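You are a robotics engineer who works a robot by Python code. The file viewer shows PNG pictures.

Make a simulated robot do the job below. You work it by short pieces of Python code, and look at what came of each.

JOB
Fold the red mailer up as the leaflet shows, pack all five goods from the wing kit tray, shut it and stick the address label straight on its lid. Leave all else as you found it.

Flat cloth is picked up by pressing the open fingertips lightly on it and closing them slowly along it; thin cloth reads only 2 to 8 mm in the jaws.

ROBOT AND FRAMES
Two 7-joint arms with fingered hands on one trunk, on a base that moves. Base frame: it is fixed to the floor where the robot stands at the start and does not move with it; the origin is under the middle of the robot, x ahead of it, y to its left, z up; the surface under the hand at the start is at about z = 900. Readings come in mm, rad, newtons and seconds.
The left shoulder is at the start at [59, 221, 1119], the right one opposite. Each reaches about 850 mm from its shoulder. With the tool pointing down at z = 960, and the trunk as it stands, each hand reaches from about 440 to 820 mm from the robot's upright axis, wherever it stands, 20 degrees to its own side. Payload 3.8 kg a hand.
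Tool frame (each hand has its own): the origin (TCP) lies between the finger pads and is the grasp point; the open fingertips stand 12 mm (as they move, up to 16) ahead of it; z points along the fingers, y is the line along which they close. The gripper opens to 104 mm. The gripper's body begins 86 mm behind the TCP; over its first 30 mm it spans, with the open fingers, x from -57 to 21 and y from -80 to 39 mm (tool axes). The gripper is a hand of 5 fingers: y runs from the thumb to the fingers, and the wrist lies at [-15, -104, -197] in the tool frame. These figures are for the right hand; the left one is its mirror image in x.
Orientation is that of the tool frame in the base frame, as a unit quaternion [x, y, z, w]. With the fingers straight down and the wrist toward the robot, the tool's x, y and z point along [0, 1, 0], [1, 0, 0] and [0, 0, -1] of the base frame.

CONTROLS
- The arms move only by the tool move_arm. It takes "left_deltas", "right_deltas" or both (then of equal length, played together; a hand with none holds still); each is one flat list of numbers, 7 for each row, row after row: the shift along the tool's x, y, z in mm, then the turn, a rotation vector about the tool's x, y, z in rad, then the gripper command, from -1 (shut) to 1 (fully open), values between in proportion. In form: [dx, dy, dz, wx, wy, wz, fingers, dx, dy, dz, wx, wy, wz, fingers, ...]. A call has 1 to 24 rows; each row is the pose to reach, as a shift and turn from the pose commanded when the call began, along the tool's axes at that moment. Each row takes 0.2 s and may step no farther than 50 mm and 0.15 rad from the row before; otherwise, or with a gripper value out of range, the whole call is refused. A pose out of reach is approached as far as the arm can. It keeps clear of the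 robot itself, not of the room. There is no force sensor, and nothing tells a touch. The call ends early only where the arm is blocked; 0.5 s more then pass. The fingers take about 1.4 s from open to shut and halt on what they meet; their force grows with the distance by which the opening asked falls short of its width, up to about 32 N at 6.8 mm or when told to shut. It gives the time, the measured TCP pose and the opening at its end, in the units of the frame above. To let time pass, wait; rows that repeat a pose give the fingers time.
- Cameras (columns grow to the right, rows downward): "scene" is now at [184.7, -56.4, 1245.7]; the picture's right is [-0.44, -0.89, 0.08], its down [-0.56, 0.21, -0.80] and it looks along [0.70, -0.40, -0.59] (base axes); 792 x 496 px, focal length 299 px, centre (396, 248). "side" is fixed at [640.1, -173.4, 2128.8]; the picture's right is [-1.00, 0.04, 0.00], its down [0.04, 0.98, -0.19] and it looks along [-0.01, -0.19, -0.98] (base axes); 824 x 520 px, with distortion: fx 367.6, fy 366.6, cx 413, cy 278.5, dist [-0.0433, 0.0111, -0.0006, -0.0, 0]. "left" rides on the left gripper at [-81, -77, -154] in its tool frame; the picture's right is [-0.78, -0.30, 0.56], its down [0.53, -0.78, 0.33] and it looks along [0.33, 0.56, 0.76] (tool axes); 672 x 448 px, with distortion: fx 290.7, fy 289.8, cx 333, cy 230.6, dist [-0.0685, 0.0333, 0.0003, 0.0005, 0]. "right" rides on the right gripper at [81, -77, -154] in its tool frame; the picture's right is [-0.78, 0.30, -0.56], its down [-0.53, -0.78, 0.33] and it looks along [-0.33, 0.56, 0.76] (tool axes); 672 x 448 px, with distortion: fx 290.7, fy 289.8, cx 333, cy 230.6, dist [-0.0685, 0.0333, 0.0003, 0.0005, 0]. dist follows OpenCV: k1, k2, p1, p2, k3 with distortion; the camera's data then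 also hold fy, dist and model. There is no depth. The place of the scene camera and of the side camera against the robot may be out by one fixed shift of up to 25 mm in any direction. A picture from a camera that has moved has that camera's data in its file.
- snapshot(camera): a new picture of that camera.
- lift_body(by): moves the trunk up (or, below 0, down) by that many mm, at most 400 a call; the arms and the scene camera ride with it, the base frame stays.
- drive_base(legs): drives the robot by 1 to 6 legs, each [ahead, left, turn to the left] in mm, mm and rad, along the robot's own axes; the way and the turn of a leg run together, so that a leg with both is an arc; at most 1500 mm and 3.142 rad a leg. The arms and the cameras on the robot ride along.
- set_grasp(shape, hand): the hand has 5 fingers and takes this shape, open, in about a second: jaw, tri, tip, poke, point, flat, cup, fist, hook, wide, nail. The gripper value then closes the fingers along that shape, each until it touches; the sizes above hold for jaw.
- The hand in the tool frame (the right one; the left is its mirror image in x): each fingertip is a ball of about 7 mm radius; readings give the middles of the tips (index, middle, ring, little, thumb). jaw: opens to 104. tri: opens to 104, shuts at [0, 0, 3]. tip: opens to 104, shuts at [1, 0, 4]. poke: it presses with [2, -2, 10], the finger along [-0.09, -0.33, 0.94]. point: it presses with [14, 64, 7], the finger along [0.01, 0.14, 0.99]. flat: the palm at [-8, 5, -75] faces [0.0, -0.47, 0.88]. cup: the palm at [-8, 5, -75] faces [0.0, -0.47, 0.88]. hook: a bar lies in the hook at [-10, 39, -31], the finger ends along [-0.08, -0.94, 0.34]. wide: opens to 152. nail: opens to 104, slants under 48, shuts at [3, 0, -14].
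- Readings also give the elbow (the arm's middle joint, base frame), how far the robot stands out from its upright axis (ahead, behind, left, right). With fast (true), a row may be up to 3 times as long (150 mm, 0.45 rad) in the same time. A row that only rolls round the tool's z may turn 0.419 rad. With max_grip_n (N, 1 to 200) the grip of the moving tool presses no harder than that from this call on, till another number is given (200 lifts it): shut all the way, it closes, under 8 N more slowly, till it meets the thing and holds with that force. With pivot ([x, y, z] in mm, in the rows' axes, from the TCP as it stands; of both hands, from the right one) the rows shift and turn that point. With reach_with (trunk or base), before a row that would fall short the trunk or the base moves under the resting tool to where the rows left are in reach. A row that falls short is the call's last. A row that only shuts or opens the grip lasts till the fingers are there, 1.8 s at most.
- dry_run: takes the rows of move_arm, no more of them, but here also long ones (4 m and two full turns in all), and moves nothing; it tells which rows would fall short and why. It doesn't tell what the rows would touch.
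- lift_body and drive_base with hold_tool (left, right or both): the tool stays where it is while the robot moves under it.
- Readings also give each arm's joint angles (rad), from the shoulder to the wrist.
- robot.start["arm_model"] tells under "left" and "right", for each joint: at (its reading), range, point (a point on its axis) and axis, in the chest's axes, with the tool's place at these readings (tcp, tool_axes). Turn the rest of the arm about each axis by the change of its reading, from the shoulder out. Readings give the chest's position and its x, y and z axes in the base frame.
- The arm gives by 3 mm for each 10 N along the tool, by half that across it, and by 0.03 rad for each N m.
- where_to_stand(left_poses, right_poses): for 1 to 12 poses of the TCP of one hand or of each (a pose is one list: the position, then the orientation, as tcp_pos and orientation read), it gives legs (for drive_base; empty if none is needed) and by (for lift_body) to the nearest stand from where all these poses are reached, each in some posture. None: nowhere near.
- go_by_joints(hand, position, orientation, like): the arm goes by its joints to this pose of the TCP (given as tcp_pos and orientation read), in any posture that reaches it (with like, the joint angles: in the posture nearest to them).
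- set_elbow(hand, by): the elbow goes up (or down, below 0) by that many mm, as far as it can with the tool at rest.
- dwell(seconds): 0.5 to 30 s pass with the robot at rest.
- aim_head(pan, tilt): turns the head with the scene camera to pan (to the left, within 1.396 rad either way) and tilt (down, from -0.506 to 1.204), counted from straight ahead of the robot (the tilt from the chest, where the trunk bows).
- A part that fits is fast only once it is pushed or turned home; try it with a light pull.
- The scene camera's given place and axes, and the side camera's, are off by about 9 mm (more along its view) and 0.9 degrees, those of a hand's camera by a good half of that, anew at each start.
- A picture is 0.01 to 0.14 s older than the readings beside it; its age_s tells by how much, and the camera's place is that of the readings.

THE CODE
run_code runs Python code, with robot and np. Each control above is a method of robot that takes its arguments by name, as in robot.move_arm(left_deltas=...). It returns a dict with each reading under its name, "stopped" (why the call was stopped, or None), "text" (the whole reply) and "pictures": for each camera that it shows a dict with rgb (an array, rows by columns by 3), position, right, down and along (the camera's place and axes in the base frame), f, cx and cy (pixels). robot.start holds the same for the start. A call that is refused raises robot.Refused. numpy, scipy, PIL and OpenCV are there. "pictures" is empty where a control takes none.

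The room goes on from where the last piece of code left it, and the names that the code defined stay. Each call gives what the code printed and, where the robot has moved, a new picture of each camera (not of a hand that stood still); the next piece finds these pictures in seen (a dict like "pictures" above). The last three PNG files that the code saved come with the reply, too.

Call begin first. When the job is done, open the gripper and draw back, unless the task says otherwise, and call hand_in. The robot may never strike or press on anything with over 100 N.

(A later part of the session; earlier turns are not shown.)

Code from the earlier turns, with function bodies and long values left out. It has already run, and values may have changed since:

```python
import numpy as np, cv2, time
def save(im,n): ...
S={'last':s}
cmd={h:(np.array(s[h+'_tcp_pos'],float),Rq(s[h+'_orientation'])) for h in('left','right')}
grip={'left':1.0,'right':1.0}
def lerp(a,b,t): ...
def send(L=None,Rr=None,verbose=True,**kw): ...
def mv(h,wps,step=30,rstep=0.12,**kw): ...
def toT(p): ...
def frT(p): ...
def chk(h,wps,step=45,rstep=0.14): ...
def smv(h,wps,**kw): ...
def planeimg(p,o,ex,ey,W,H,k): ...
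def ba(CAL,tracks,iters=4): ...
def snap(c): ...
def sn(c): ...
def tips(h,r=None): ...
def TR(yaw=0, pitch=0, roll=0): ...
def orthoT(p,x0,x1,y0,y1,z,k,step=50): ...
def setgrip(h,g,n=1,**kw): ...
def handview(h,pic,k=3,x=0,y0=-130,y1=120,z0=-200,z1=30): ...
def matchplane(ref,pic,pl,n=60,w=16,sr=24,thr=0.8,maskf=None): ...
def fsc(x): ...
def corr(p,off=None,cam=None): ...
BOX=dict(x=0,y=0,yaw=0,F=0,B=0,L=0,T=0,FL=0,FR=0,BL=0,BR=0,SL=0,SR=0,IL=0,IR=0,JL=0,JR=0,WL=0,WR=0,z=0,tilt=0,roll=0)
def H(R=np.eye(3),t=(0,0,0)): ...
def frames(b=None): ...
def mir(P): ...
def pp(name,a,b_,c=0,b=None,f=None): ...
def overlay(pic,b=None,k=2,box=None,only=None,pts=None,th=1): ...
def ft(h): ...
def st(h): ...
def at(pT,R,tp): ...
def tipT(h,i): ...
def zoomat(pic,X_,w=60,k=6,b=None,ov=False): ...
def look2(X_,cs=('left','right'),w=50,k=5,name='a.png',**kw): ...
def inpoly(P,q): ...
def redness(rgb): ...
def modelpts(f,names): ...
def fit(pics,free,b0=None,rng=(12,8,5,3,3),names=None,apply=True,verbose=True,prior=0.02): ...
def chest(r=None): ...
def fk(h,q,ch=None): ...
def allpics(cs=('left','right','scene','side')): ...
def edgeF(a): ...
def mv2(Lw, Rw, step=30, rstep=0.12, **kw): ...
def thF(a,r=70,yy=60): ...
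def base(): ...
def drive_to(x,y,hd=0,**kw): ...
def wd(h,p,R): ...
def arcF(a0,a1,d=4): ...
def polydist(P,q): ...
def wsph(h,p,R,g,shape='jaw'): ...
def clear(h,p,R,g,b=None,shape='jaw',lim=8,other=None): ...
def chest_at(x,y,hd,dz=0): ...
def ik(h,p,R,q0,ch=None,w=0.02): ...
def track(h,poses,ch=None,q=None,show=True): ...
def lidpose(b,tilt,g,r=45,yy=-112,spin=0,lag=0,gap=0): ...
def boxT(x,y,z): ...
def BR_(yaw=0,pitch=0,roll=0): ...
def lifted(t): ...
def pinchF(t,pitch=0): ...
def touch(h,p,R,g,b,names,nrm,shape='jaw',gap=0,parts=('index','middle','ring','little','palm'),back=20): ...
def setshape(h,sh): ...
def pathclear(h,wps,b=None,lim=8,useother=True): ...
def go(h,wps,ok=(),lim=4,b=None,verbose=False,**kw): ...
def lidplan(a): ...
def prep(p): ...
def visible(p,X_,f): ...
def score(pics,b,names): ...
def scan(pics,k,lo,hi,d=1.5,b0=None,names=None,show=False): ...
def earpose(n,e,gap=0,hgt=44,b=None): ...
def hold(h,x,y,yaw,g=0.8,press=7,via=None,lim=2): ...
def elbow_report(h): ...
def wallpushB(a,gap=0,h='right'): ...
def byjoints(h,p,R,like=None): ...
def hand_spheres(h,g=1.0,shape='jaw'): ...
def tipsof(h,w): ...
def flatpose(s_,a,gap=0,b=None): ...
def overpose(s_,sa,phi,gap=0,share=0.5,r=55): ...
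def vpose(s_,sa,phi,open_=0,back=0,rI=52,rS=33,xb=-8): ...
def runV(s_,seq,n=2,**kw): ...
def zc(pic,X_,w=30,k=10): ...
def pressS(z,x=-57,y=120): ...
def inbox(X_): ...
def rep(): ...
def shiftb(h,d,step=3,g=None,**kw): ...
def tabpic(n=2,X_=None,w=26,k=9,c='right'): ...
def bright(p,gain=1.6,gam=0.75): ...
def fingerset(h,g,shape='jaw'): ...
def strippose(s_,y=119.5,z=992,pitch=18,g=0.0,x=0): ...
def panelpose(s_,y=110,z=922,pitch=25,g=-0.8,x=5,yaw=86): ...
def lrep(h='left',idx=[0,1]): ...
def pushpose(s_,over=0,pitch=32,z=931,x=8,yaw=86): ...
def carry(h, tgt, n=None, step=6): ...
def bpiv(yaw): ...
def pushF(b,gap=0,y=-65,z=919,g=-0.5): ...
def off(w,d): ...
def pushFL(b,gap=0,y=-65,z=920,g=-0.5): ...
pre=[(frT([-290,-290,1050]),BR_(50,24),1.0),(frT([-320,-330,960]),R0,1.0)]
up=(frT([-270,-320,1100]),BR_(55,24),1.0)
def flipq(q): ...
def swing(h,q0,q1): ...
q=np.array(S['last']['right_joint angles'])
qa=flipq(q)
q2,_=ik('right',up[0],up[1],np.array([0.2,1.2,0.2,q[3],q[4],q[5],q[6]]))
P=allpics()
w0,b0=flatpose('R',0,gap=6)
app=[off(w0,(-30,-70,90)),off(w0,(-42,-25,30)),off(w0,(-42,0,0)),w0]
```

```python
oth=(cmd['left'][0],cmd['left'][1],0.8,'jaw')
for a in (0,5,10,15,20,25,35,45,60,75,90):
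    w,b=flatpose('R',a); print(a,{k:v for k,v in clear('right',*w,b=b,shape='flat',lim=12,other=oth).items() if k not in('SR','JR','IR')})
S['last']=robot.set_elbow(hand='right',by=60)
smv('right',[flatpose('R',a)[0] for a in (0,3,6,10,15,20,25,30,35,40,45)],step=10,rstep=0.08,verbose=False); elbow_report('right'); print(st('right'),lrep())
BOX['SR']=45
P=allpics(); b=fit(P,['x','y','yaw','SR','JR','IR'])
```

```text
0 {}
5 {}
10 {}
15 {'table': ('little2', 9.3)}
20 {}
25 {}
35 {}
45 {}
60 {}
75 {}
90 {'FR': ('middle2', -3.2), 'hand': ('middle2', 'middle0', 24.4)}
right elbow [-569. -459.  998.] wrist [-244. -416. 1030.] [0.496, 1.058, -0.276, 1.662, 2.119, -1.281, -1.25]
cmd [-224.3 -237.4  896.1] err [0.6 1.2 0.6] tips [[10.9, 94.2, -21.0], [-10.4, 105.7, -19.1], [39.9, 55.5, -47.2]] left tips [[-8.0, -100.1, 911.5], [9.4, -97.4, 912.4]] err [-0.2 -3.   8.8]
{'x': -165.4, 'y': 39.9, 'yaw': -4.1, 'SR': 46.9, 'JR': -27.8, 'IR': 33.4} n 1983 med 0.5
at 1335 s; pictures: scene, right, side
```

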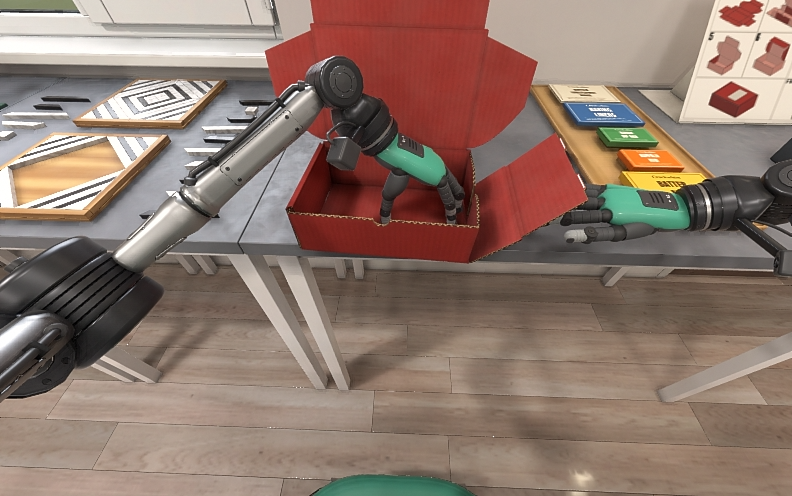

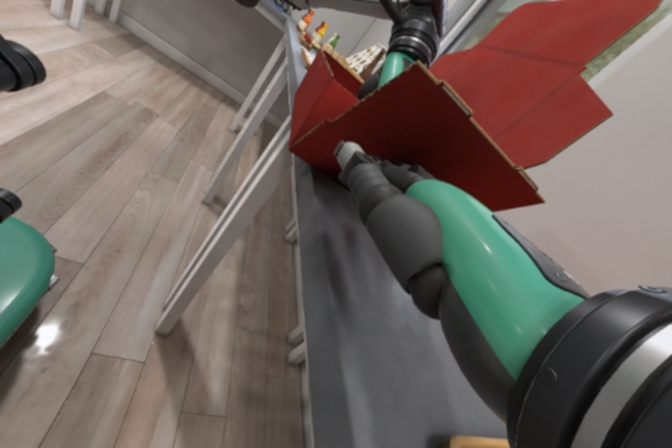

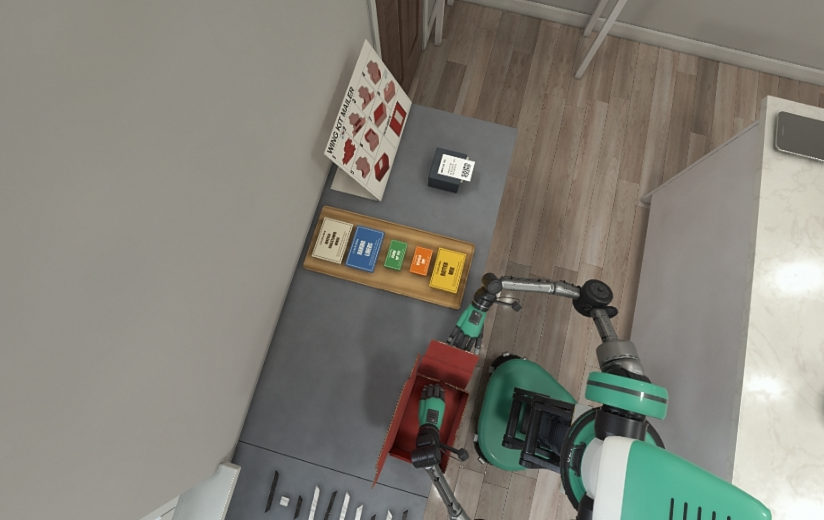

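```python
BOX.update(JR=0,IR=0)
smv('right',[flatpose('R',a)[0] for a in (50,56,62,68,74,80,84,87,90)],step=8,rstep=0.08,verbose=False); elbow_report('right'); print(st('right'),lrep())
BOX.update(SR=90,FR=90,BR=90)
P=allpics(); b=fit(P,['x','y','yaw','SR','IR','F','B','L'])
save(np.hstack([overlay(P[0],b,k=1.3),overlay(P[1],b,k=1.3)]),'a.png')
robot.dwell(seconds=30)
```

```text
right elbow [-524. -436.  989.] wrist [-210. -359. 1052.] [0.724, 0.934, -0.436, 1.646, 2.012, -1.325, -1.152]
cmd [-206.7 -182.6  906.3] err [-0.8  0.8  8.6] tips [[10.9, 94.2, -21.0], [-11.8, 111.7, -27.4], [39.9, 55.5, -47.2]] left tips [[-9.8, -100.3, 910.7], [7.6, -97.5, 911.6]] err [-2.1 -3.   8. ]
{'x': -165.4, 'y': 39.8, 'yaw': -4.0, 'SR': 94.0, 'IR': -4.7, 'F': 85.4, 'B': 88.6, 'L': -4.7} n 1951 med 0.5
at 1368 s; pictures: scene, right, side, a.png
```

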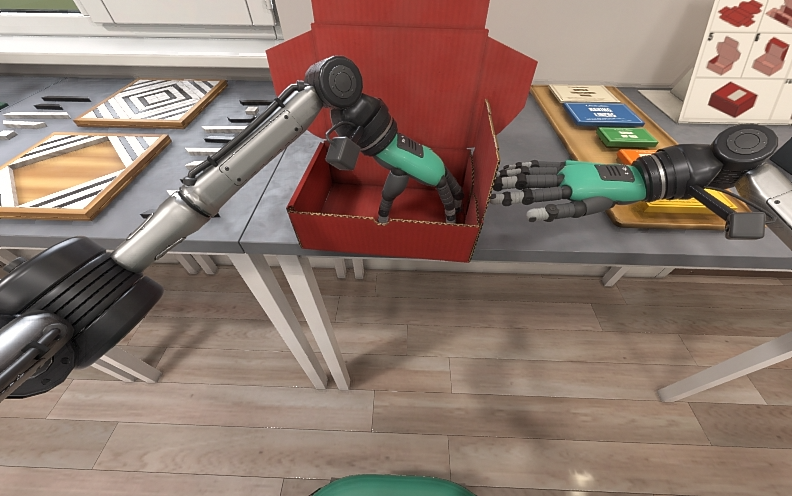

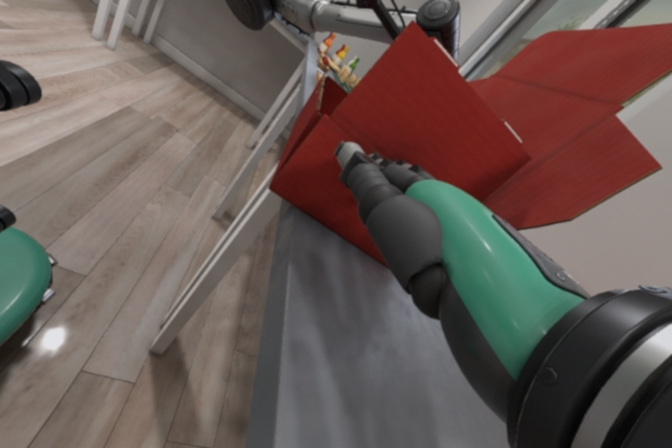

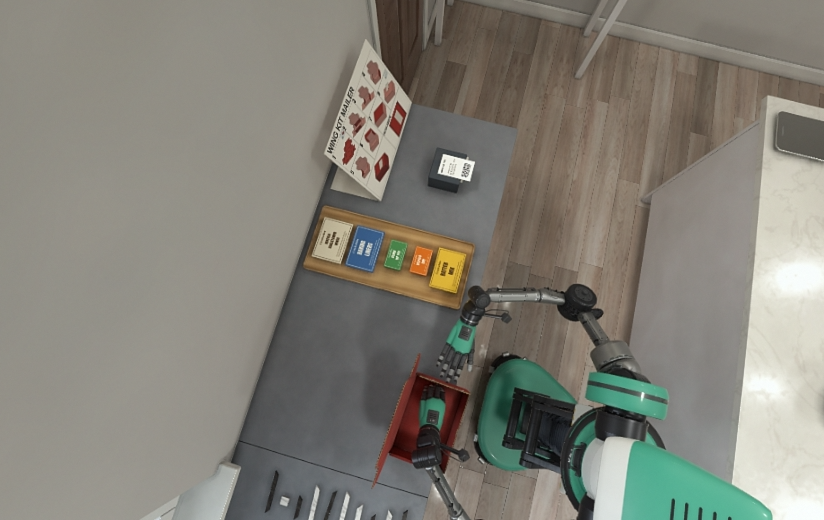

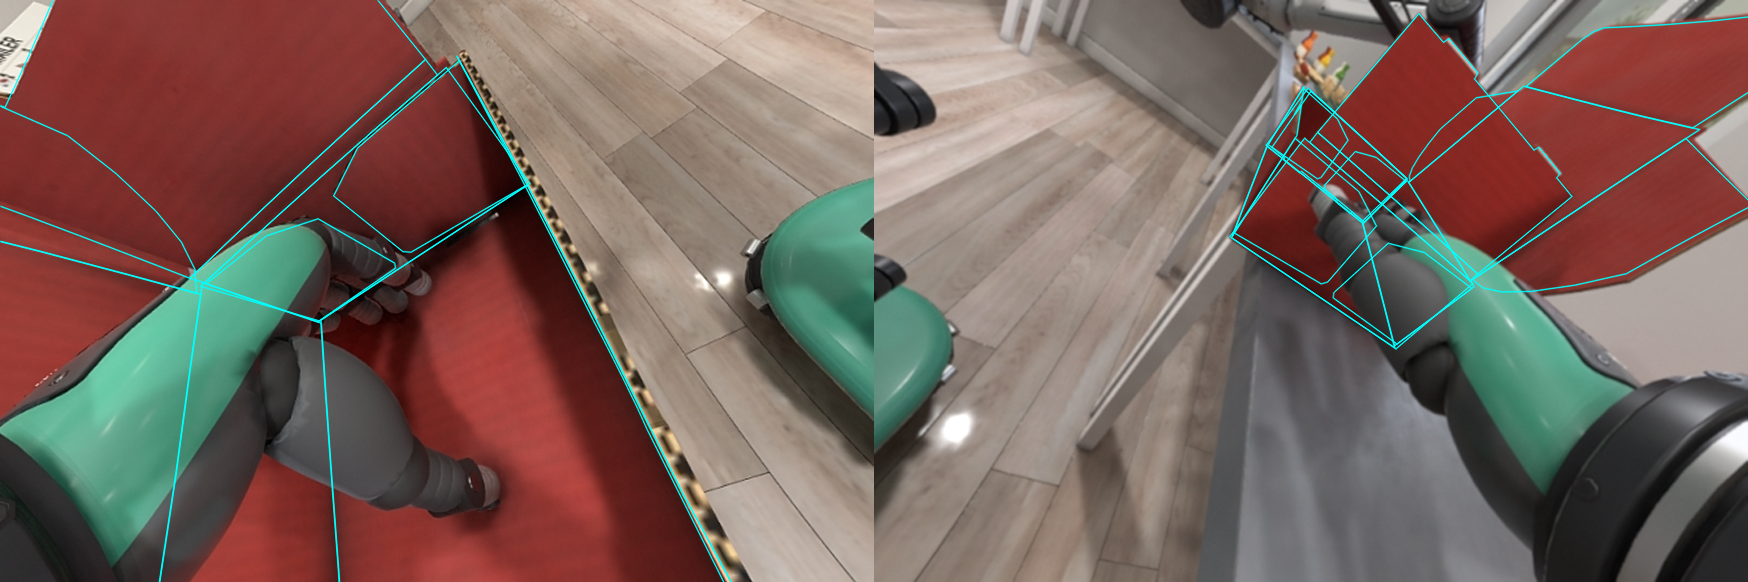

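```python
BOX.update(SR=90,IR=0)
shiftb('right',[0,0,8],4)
smv('right',[flatpose('R',a,gap=g_)[0] for a,g_ in ((85,0),(78,0),(70,0),(62,0),(55,2),(50,8))],step=8,rstep=0.08,verbose=False)
BOX['SR']=62; P=allpics(); scan(P,'SR',45,80); b=fit(P,['x','y','yaw','SR','IR','F','B','L'])
print(clear('left',boxT(-8,45,915),BR_(-84,-1),0.4,lim=12))
hold('left',-8,45,-84,g=0.4,press=9)
P=allpics(); b=fit(P,['x','y','yaw','SR','IR','F','B','L'])
oth=(cmd['left'][0],cmd['left'][1],0.4,'jaw')
for sa,phi in [(60,0),(75,0),(90,0),(90,30),(90,60),(90,90),(90,110),(90,125)]:
    w,b=overpose('R',sa,phi); print(sa,phi,toT(w[0]).round(),round(wd('right',*w[:2])),{k:v for k,v in clear('right',*w,b=b,shape='flat',lim=10,other=oth).items() if k not in('JR','IR')})
```

```text
{'x': -165.3, 'y': 39.9, 'yaw': -3.8, 'SR': 66.8, 'IR': -17.9, 'F': 86.6, 'B': 88.4, 'L': -4.7} n 1874 med 0.52
{'0': ('index2', 0.4), 'table': ('index2', 3.2)}
left at [-171.1   85.6  914.8] err [-0.8  0.2  8.8] rot [-1.1 -0.5  0. ] w 73.4
{'x': -164.9, 'y': 39.4, 'yaw': -4.0, 'SR': 68.2, 'IR': -20.5, 'F': 85.7, 'B': 86.7, 'L': -2.1} n 2077 med 0.5
60 0 [-207. -254.  965.] 488 {}
75 0 [-204. -220.  982.] 475 {}
90 0 [-202. -183.  989.] 464 {}
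90 30 [-200. -155.  989.] 457 {}
90 60 [-198. -132.  974.] 453 {}
90 90 [-198. -126.  966.] 451 {}
90 110 [-198. -129.  959.] 452 {}
90 125 [-199. -134.  955.] 454 {'FR': ('thumbB2', 8.9), 'SR': ('thumbB2', 7.7)}
at 1377 s; pictures: scene, right, left, side
```

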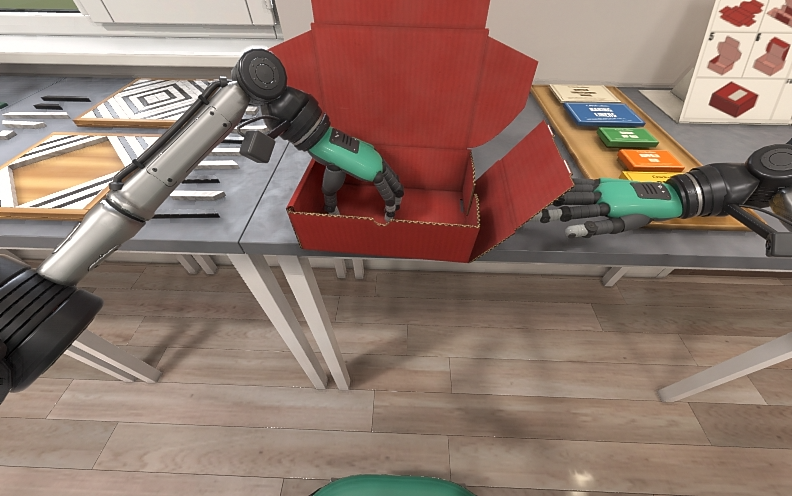

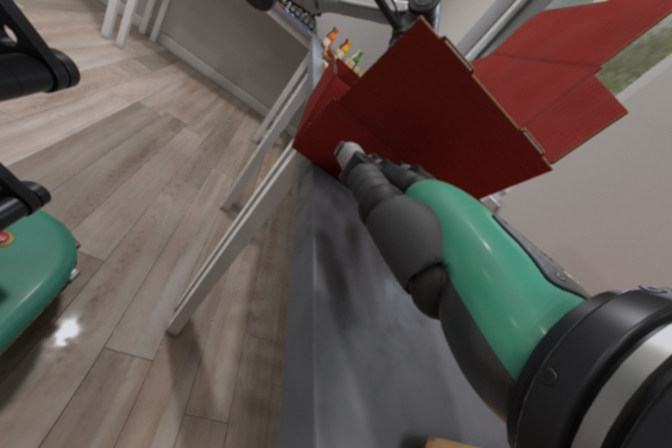

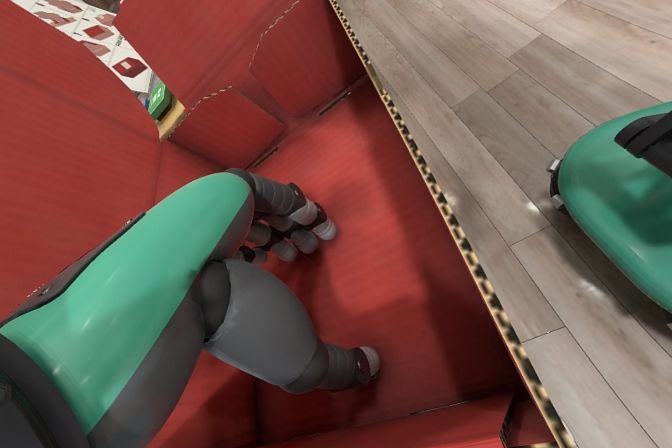

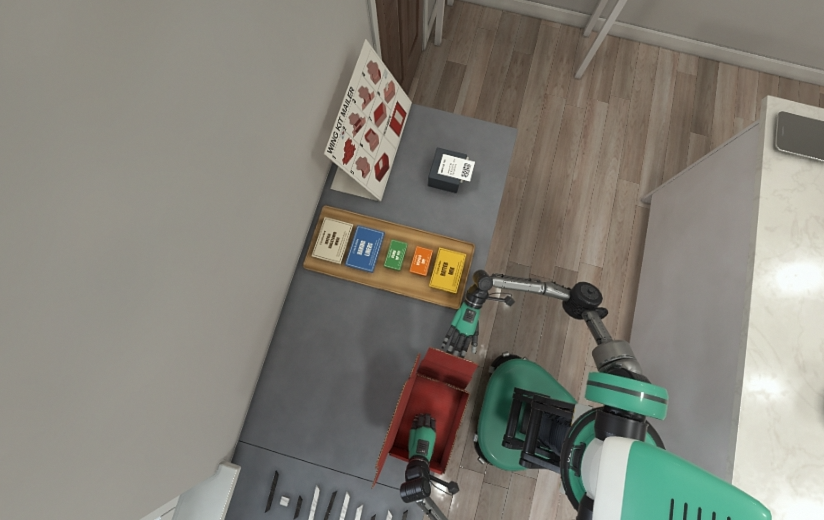

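```python
BOX.update(IR=0,JR=0,SR=58); scan(P,'SR',45,75); b=fit(P,['SR'])
sa0=BOX['SR']
go('right',[overpose('R',sa0,0,gap=8)[0]],lim=2,step=15)
seq=[(sa0,0),(66,0),(74,2),(82,6),(88,12),(90,22),(90,34),(90,46),(90,58),(90,70),(90,80),(90,90)]
smv('right',[overpose('R',*a)[0] for a in seq],step=7,rstep=0.06,verbose=False); print(st('right'),lrep()); elbow_report('right')
BOX.update(SR=90,JR=45,IR=45)
P=allpics(); b=fit(P,['x','y','yaw','SR','JR','IR','F','B','L'])
save(np.hstack([overlay(P[0],b,k=1.3),overlay(P[1],b,k=1.3)]),'a.png')
```

```text
{'SR': 58.4} n 2053 med 0.5
cmd [-198.1 -126.5  966. ] err [-0.3  1.6  2.1] tips [[12.2, 96.5, -25.6], [-9.7, 109.0, -23.3], [39.9, 55.5, -47.2]] left tips [[-10.4, 2.8, 912.0], [7.5, 5.2, 912.0]] err [-0.4  1.1  9.6]
right elbow [-459. -408. 1021.] wrist [-197. -256. 1150.] [1.096, 0.81, -0.663, 1.717, 1.73, -1.461, -0.75]
{'x': -164.6, 'y': 39.5, 'yaw': -4.1, 'SR': 89.3, 'JR': 63.9, 'IR': 29.7, 'F': 85.0, 'B': 89.3, 'L': -1.1} n 1856 med 0.51
at 1385 s; pictures: scene, right, side, a.png
```

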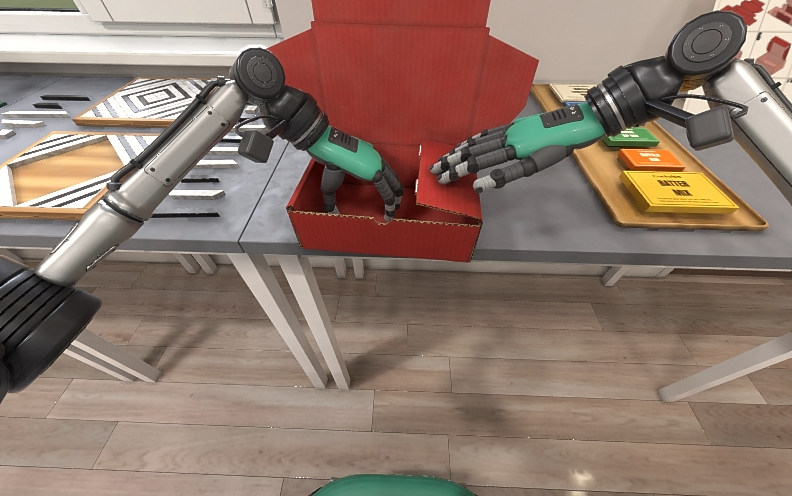

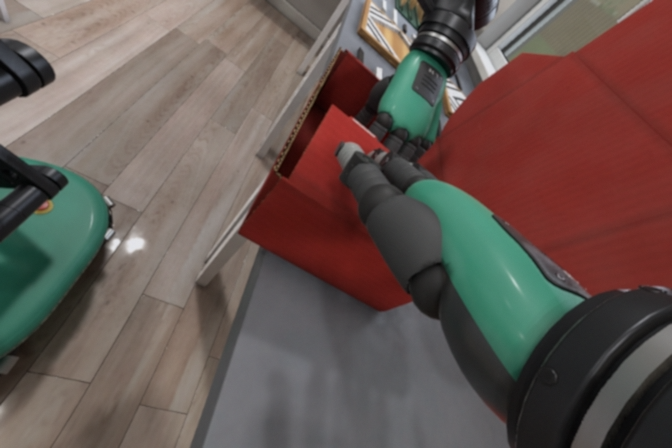

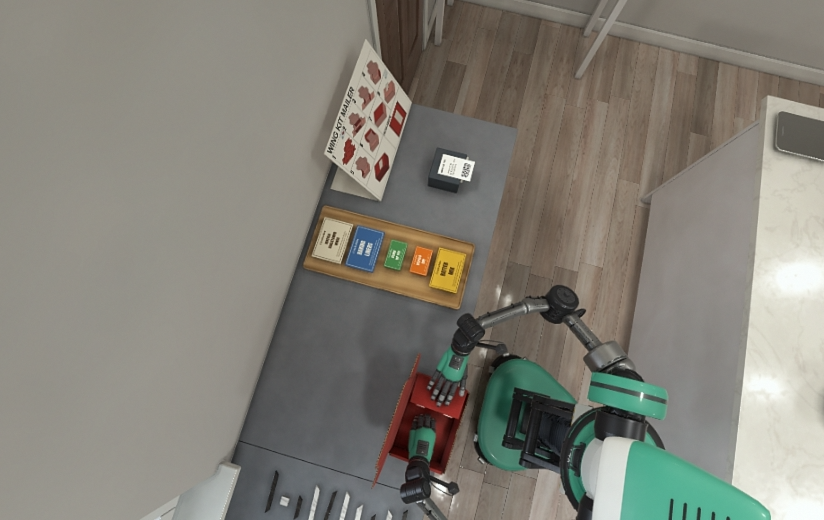

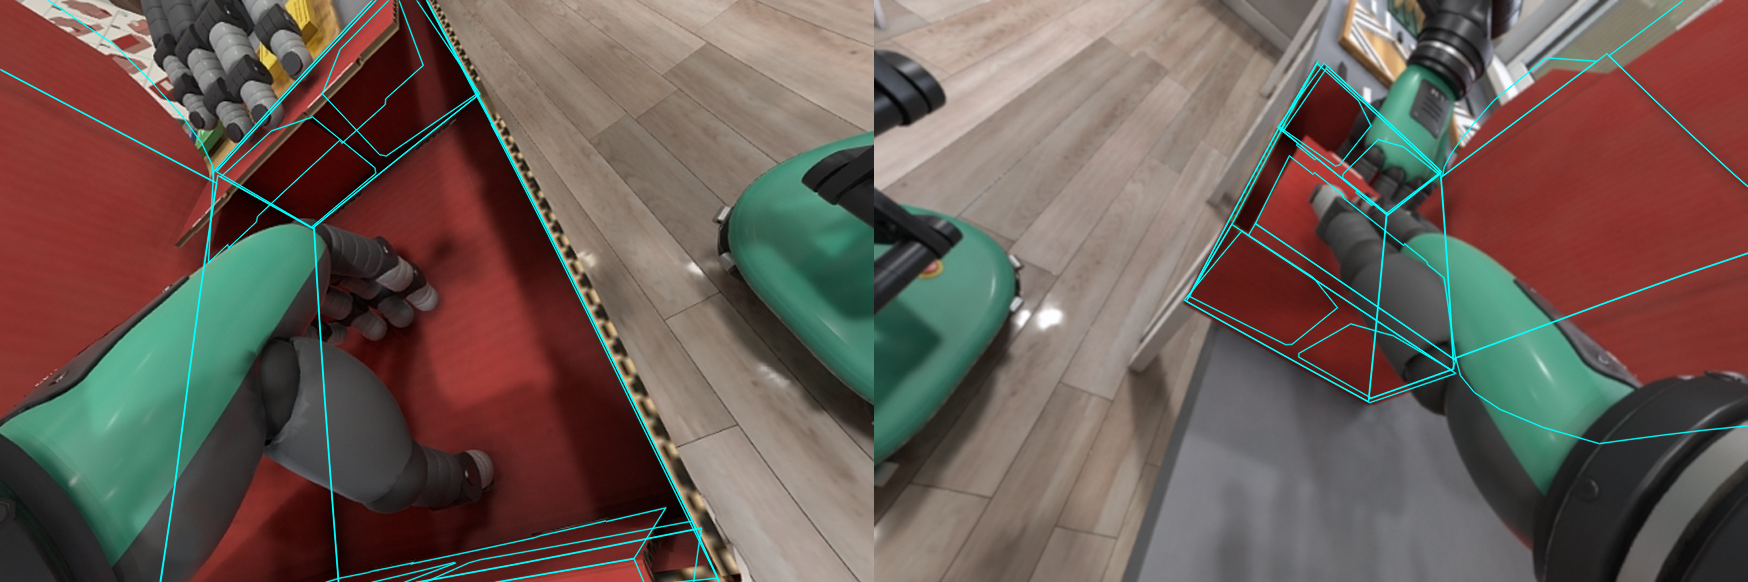

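```python
BOX.update(B=87,L=-2.5,F=86)
smv('right',[overpose('R',90,ph)[0] for ph in (98,106,113,119,125)],step=6,rstep=0.06,verbose=False); print(st('right'),lrep())
BOX.update(SR=90,JR=58,IR=58); P=allpics(); scan(P,'IR',35,80); b=fit(P,['x','y','yaw','SR','JR','IR'])
save(np.hstack([overlay(P[0],b,k=1.3),overlay(P[1],b,k=1.3)]),'a.png')
for i in range(2): robot.dwell(seconds=30)
smv('right',[overpose('R',sa,ph,gap=g_)[0] for sa,ph,g_ in ((90,115,0),(88,105,0),(82,98,0),(75,92,2),(68,88,8),(64,82,20))],step=7,rstep=0.06,verbose=False)
BOX.update(SR=70,JR=46,IR=46); P=allpics(); scan(P,'SR',58,90); scan(P,'IR',25,65); b=fit(P,['x','y','yaw','SR','JR','IR'])
save(np.hstack([overlay(P[0],b,k=1.3),overlay(P[1],b,k=1.3)]),'b.png')
```

```text
cmd [-198.9 -134.2  955.2] err [-0.7  1.3 -0.3] tips [[12.1, 96.8, -23.1], [-11.2, 105.2, -19.2], [39.9, 55.5, -47.2]] left tips [[-11.8, 1.2, 913.0], [6.9, 4.8, 912.0]] err [-0.7  0.9  9.6]
{'x': -164.6, 'y': 39.6, 'yaw': -4.1, 'SR': 89.6, 'JR': 78.9, 'IR': 39.4} n 1734 med 0.51
{'x': -163.8, 'y': 39.0, 'yaw': -4.2, 'SR': 68.0, 'JR': 46.2, 'IR': 47.2} n 2135 med 0.52
at 1451 s; pictures: scene, right, left, side, a.png, b.png
```

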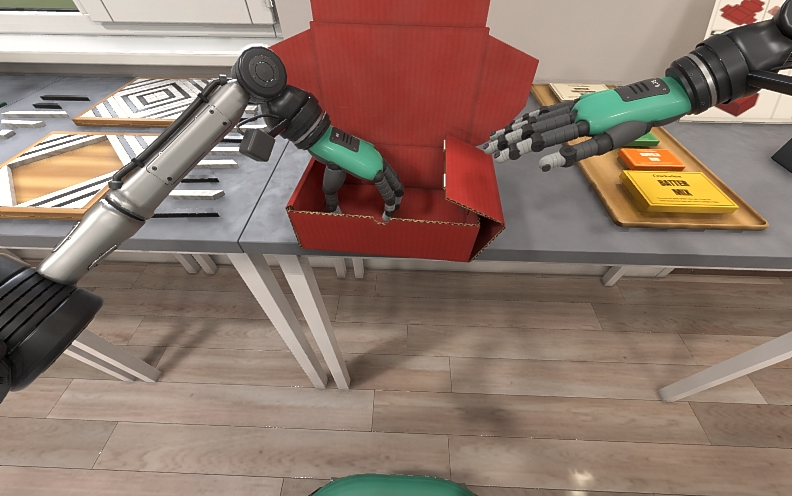

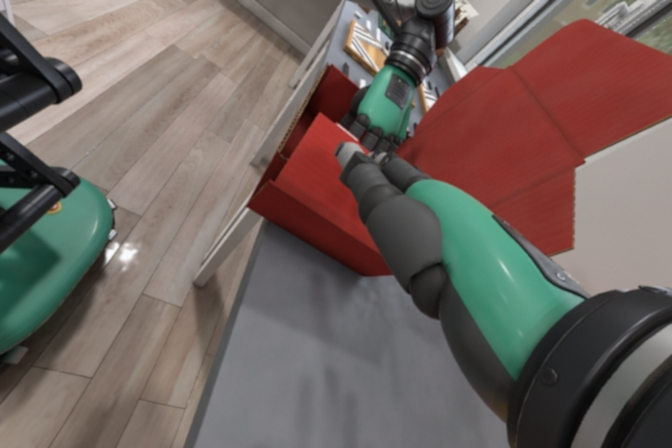

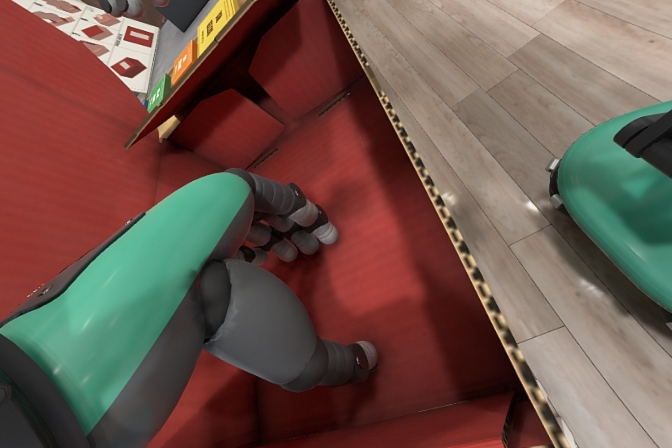

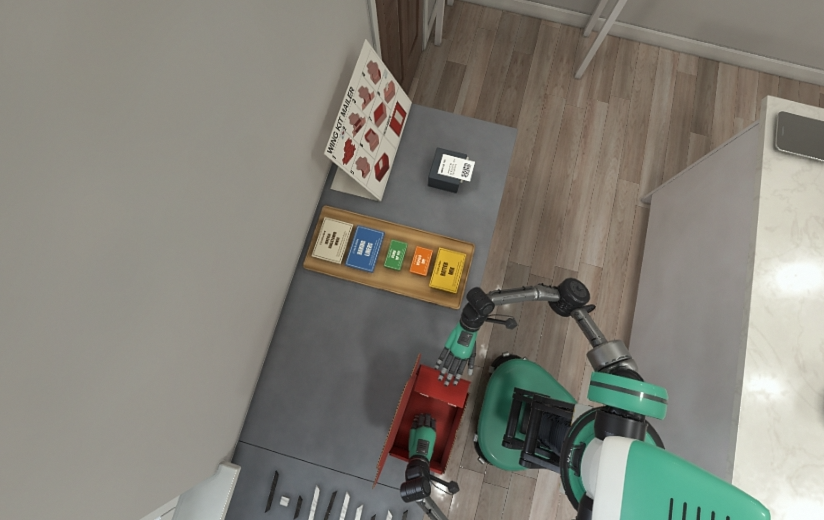

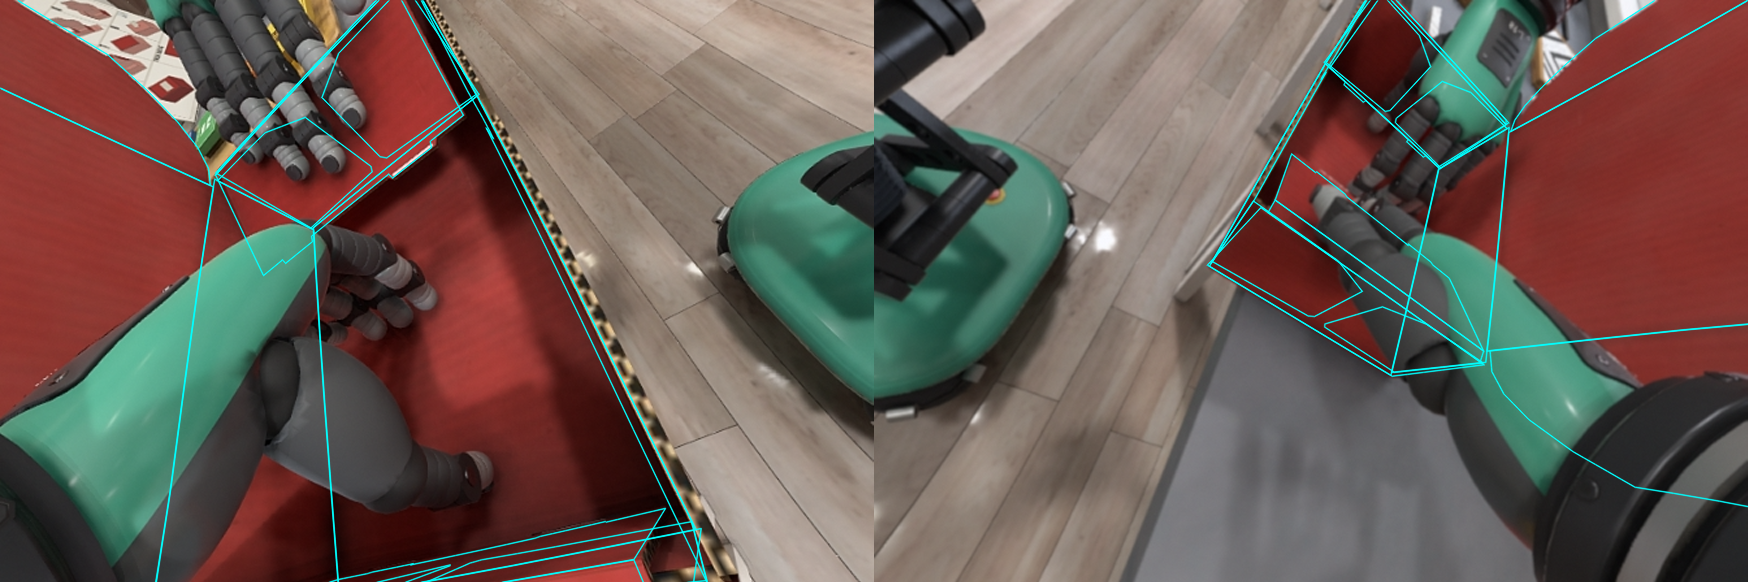

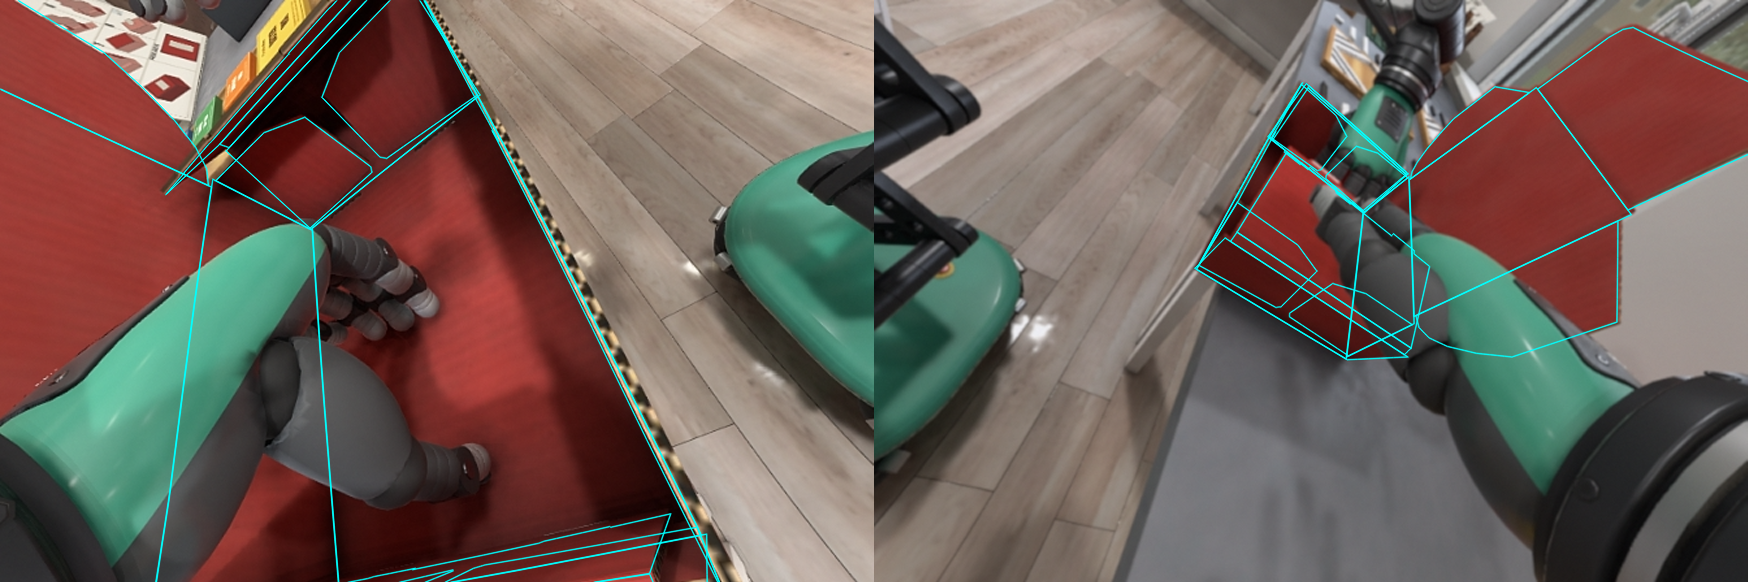

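```python
shiftb('right',[0,-20,45],20)
setshape('right','jaw')
sa0,ph0=BOX['SR'],BOX['JR']+BOX['IR']
wA=vpose('R',sa0,ph0,open_=26,back=60)[0]; wB=vpose('R',sa0,ph0,open_=26)[0]
VSEQ=[(72,94),(77,96),(82,101),(87,110),(90,122),(90,135),(90,148),(90,160),(90,170),(90,176)]
print(pathclear('right',[wA,wB],None,12)); print(wA[2],toT(wA[0]),toT(wB[0]))
for a in VSEQ:
    w,b=vpose('R',*a); print(a,round(w[2],2),round(wd('right',*w[:2])),{k:v for k,v in clear('right',*w,b=b,lim=8,other=oth).items()})
print(chk('right',[wA,wB]+[vpose('R',*a)[0] for a in VSEQ]))
r_=track('right',[w[:2] for w in [wA,wB]+[vpose('R',*a)[0] for a in VSEQ[::3]]])
```

```text
{'SR': ('thumb3', 11.4), 'IR': ('middle2', 8.8), 'table': ('thumb3', 9.1)}
0.9586206229509959 [-185.265 -143.27   996.941] [-181.326  -89.756  970.095]
(72, 94) 0.45 497 {'SR': ('thumb3', 1.2), 'IR': ('index2', -0.4)}
(77, 96) 0.43 489 {'SR': ('thumb3', 1.2), 'IR': ('index2', -0.3)}
(82, 101) 0.37 482 {'SR': ('thumb3', 1.2), 'IR': ('index2', -0.3)}
(87, 110) 0.27 475 {'FR': ('thumb3', 5.3), 'SR': ('thumb3', 1.1), 'IR': ('middle2', -0.3)}
(90, 122) 0.11 472 {'FR': ('thumb3', 3.6), 'SR': ('thumb3', 1.1), 'IR': ('index2', -0.3)}
(90, 135) -0.07 470 {'FR': ('thumb3', 3.6), 'SR': ('thumb3', 1.1), 'IR': ('middle2', -0.2)}
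(90, 148) -0.27 470 {'FR': ('thumb3', 3.6), 'SR': ('thumb3', 1.1), 'IR': ('middle2', -0.2)}
(90, 160) -0.45 471 {'FR': ('thumb3', 3.5), 'SR': ('thumb3', 1.0), 'IR': ('middle2', -0.1)}
(90, 170) -0.61 473 {'FR': ('thumb3', 3.5), 'SR': ('thumb3', 1.0), 'IR': ('middle2', -0.1)}
(90, 176) -0.71 475 {'FR': ('thumb3', 3.5), 'SR': ('thumb3', 1.0), 'IR': ('middle2', -0.1)}
(True, 'every row is in reach\nright fingertips at the last pose, as now bent (base frame): [[567.0, -9.0, 932.0], [583.0, -15.0, 929.0], [598.0, -20.0, 933.0], [614.0, -26.0, 954.0], [525.0, -119.0, 940.0]]')
[ 0.74  0.84 -0.5   1.44  2.68 -1.26 -1.51] 0.0 elbow [-512. -416.  972.] wrist [-187. -367.  992.]
[ 0.81  0.82 -0.71  1.46  2.75 -1.13 -1.63] 0.0 elbow [-498. -408.  974.] wrist [-183. -313.  965.]
[ 0.86  0.84 -0.74  1.49  2.7  -1.1  -1.58] 0.0 elbow [-495. -412.  983.] wrist [-182. -308.  981.]
[ 1.12  0.88 -0.94  1.6   2.32 -1.02 -1.21] 0.0 elbow [-470. -419. 1026.] wrist [-179. -267. 1059.]
[ 1.36  0.83 -1.12  1.62  1.96 -1.14 -0.87] 0.0 elbow [-440. -406. 1063.] wrist [-176. -216. 1113.]
[ 1.5   0.74 -1.24  1.6   1.77 -1.3  -0.7 ] 0.0 elbow [-416. -386. 1087.] wrist [-172. -172. 1141.]
at 1453 s; pictures: scene, right, side
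```

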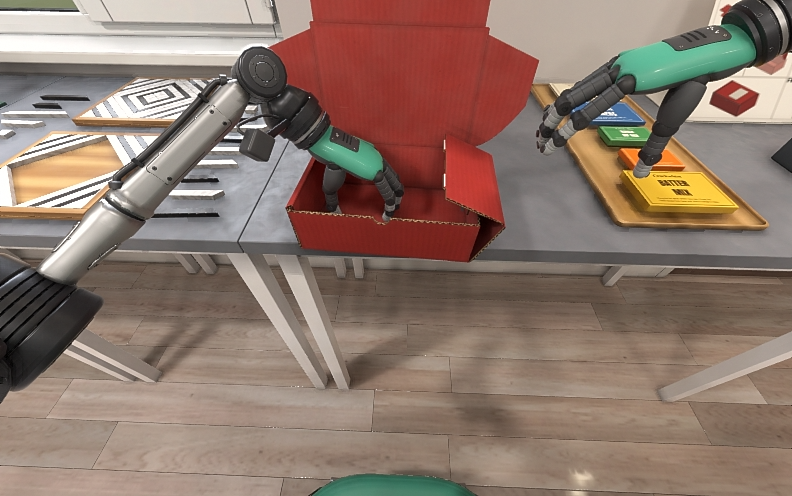

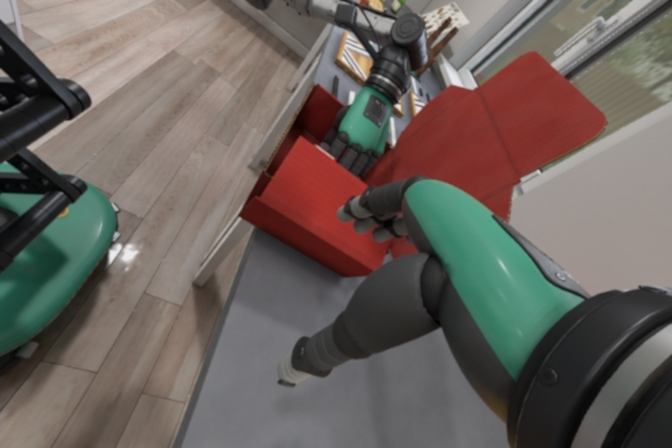

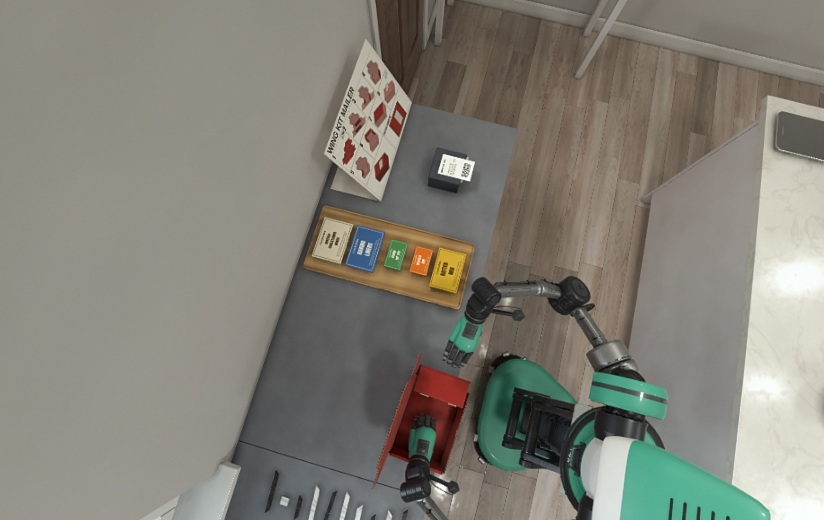

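```python
def wristT(h,w): return toT(w[0]+w[1]@np.array([-15 if h=='right' else 15,-104,-197.])).round()
for rI,rS in [(52,33),(60,45),(64,52),(66,58)]:
    kw=dict(rI=rI,rS=rS); w=vpose('R',sa0,ph0,open_=22,**kw)[0]; print(rI,rS,wristT('right',w),round(w[2],2),clear('right',*w,lim=9))
def vp2(sa,ph,**kw):
    return vpose('R',sa,ph,rI=np.interp(ph,[95,150],[62,56]),rS=np.interp(sa,[70,90],[52,38]) if ph<115 else np.interp(ph,[115,150],[38,31]),**kw)
for a in VSEQ:
    w,b=vp2(*a); print(a,round(w[2],2),wristT('right',w),{k:v for k,v in clear('right',*w,b=b,lim=8,other=oth).items()})
```

```text
52 33 [-183. -313.  965.] 0.88 {'IR': ('middle2', 7.4)}
60 45 [-182. -309. 1009.] 0.86 {'IR': ('index2', 5.9)}
64 52 [-182. -304. 1034.] 0.86 {'IR': ('index2', 5.0)}
66 58 [-182. -300. 1053.] 0.85 {'IR': ('middle2', 4.3)}
(72, 94) 0.41 [-181. -296. 1043.] {'SR': ('thumb3', 1.2), 'IR': ('index2', -0.4)}
(77, 96) 0.42 [-181. -284. 1056.] {'SR': ('thumb3', 1.2), 'IR': ('index2', -0.4)}
(82, 101) 0.39 [-179. -267. 1072.] {'SR': ('thumb3', 1.2), 'IR': ('index2', -0.4)}
(87, 110) 0.31 [-178. -245. 1091.] {'FR': ('thumb3', 5.7), 'SR': ('thumb3', 1.1), 'IR': ('middle2', -0.4)}
(90, 122) 0.16 [-176. -225. 1105.] {'FR': ('thumb3', 3.6), 'SR': ('thumb3', 1.1), 'IR': ('index2', -0.3)}
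(90, 135) -0.02 [-175. -215. 1112.] {'FR': ('thumb3', 3.6), 'SR': ('thumb3', 1.1), 'IR': ('middle2', -0.3)}
(90, 148) -0.23 [-175. -206. 1117.] {'FR': ('thumb3', 3.6), 'SR': ('thumb3', 1.1), 'IR': ('index2', -0.2)}
(90, 160) -0.43 [-174. -189. 1128.] {'FR': ('thumb3', 3.5), 'SR': ('thumb3', 1.0), 'IR': ('index2', -0.1)}
(90, 170) -0.6 [-172. -171. 1137.] {'FR': ('thumb3', 3.5), 'SR': ('thumb3', 1.0), 'IR': ('index2', -0.1)}
(90, 176) -0.7 [-171. -157. 1143.] {'FR': ('thumb3', 3.4), 'SR': ('thumb3', 0.9), 'IR': ('middle2', -0.1)}
at 1453 s; pictures: none, as the robot has not moved
```

```python
def vp2(sa,ph,**kw):
    return vpose('R',sa,ph,rI=np.interp(ph,[95,150],[58,54]),rS=np.interp(sa,[70,90],[47,38]) if ph<115 else np.interp(ph,[115,150],[38,33]),**kw)
wA=vp2(sa0,ph0,open_=26,back=60)[0]; wB=vp2(sa0,ph0,open_=26)[0]; print(wristT('right',wA),wristT('right',wB))
go('right',[wA,wB],lim=3,step=15); elbow_report('right')
def runW(h,ws,n=3):
    q=[]
    for w in ws:
        cur=q[-1] if q else (cmd[h][0],cmd[h][1],grip[h])
        q+=[(*lerp(cur,w,(i+1)/n)[:2],w[2]) for i in range(n)]
    return send(q,None,verbose=False) if h=='left' else send(None,q,verbose=False)
runW('right',[vp2(sa0,ph0,open_=4)[0]]+[vp2(*a)[0] for a in VSEQ[:6]])
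print(lrep('right',[0,1,2,4]),lrep())
BOX.update(SR=90,JR=68,IR=67); P=allpics(); scan(P,'IR',45,90); b=fit(P,['x','y','yaw','SR','JR','IR'])
save(np.hstack([overlay(P[0],b,k=1.3),overlay(P[1],b,k=1.3)]),'a.png')
```

```text
[-186. -358. 1047.] [-182. -310. 1011.]
right elbow [-498. -376.  940.] wrist [-184. -310. 1013.] [0.707, 0.646, -0.358, 1.538, 2.244, -1.243, -1.269]
right tips [[-14.9, -75.3, 955.8], [2.5, -74.6, 955.3], [18.6, -79.3, 957.7], [-8.2, -133.7, 940.0]] err [-0.9 -0.2  2.6] left tips [[-12.3, 6.3, 911.6], [4.8, 6.4, 911.7]] err [-1.5  0.2  8.9]
{'x': -163.7, 'y': 38.5, 'yaw': -4.2, 'SR': 89.9, 'JR': 72.7, 'IR': 58.7} n 1865 med 0.64
at 1461 s; pictures: scene, right, side, a.png
```

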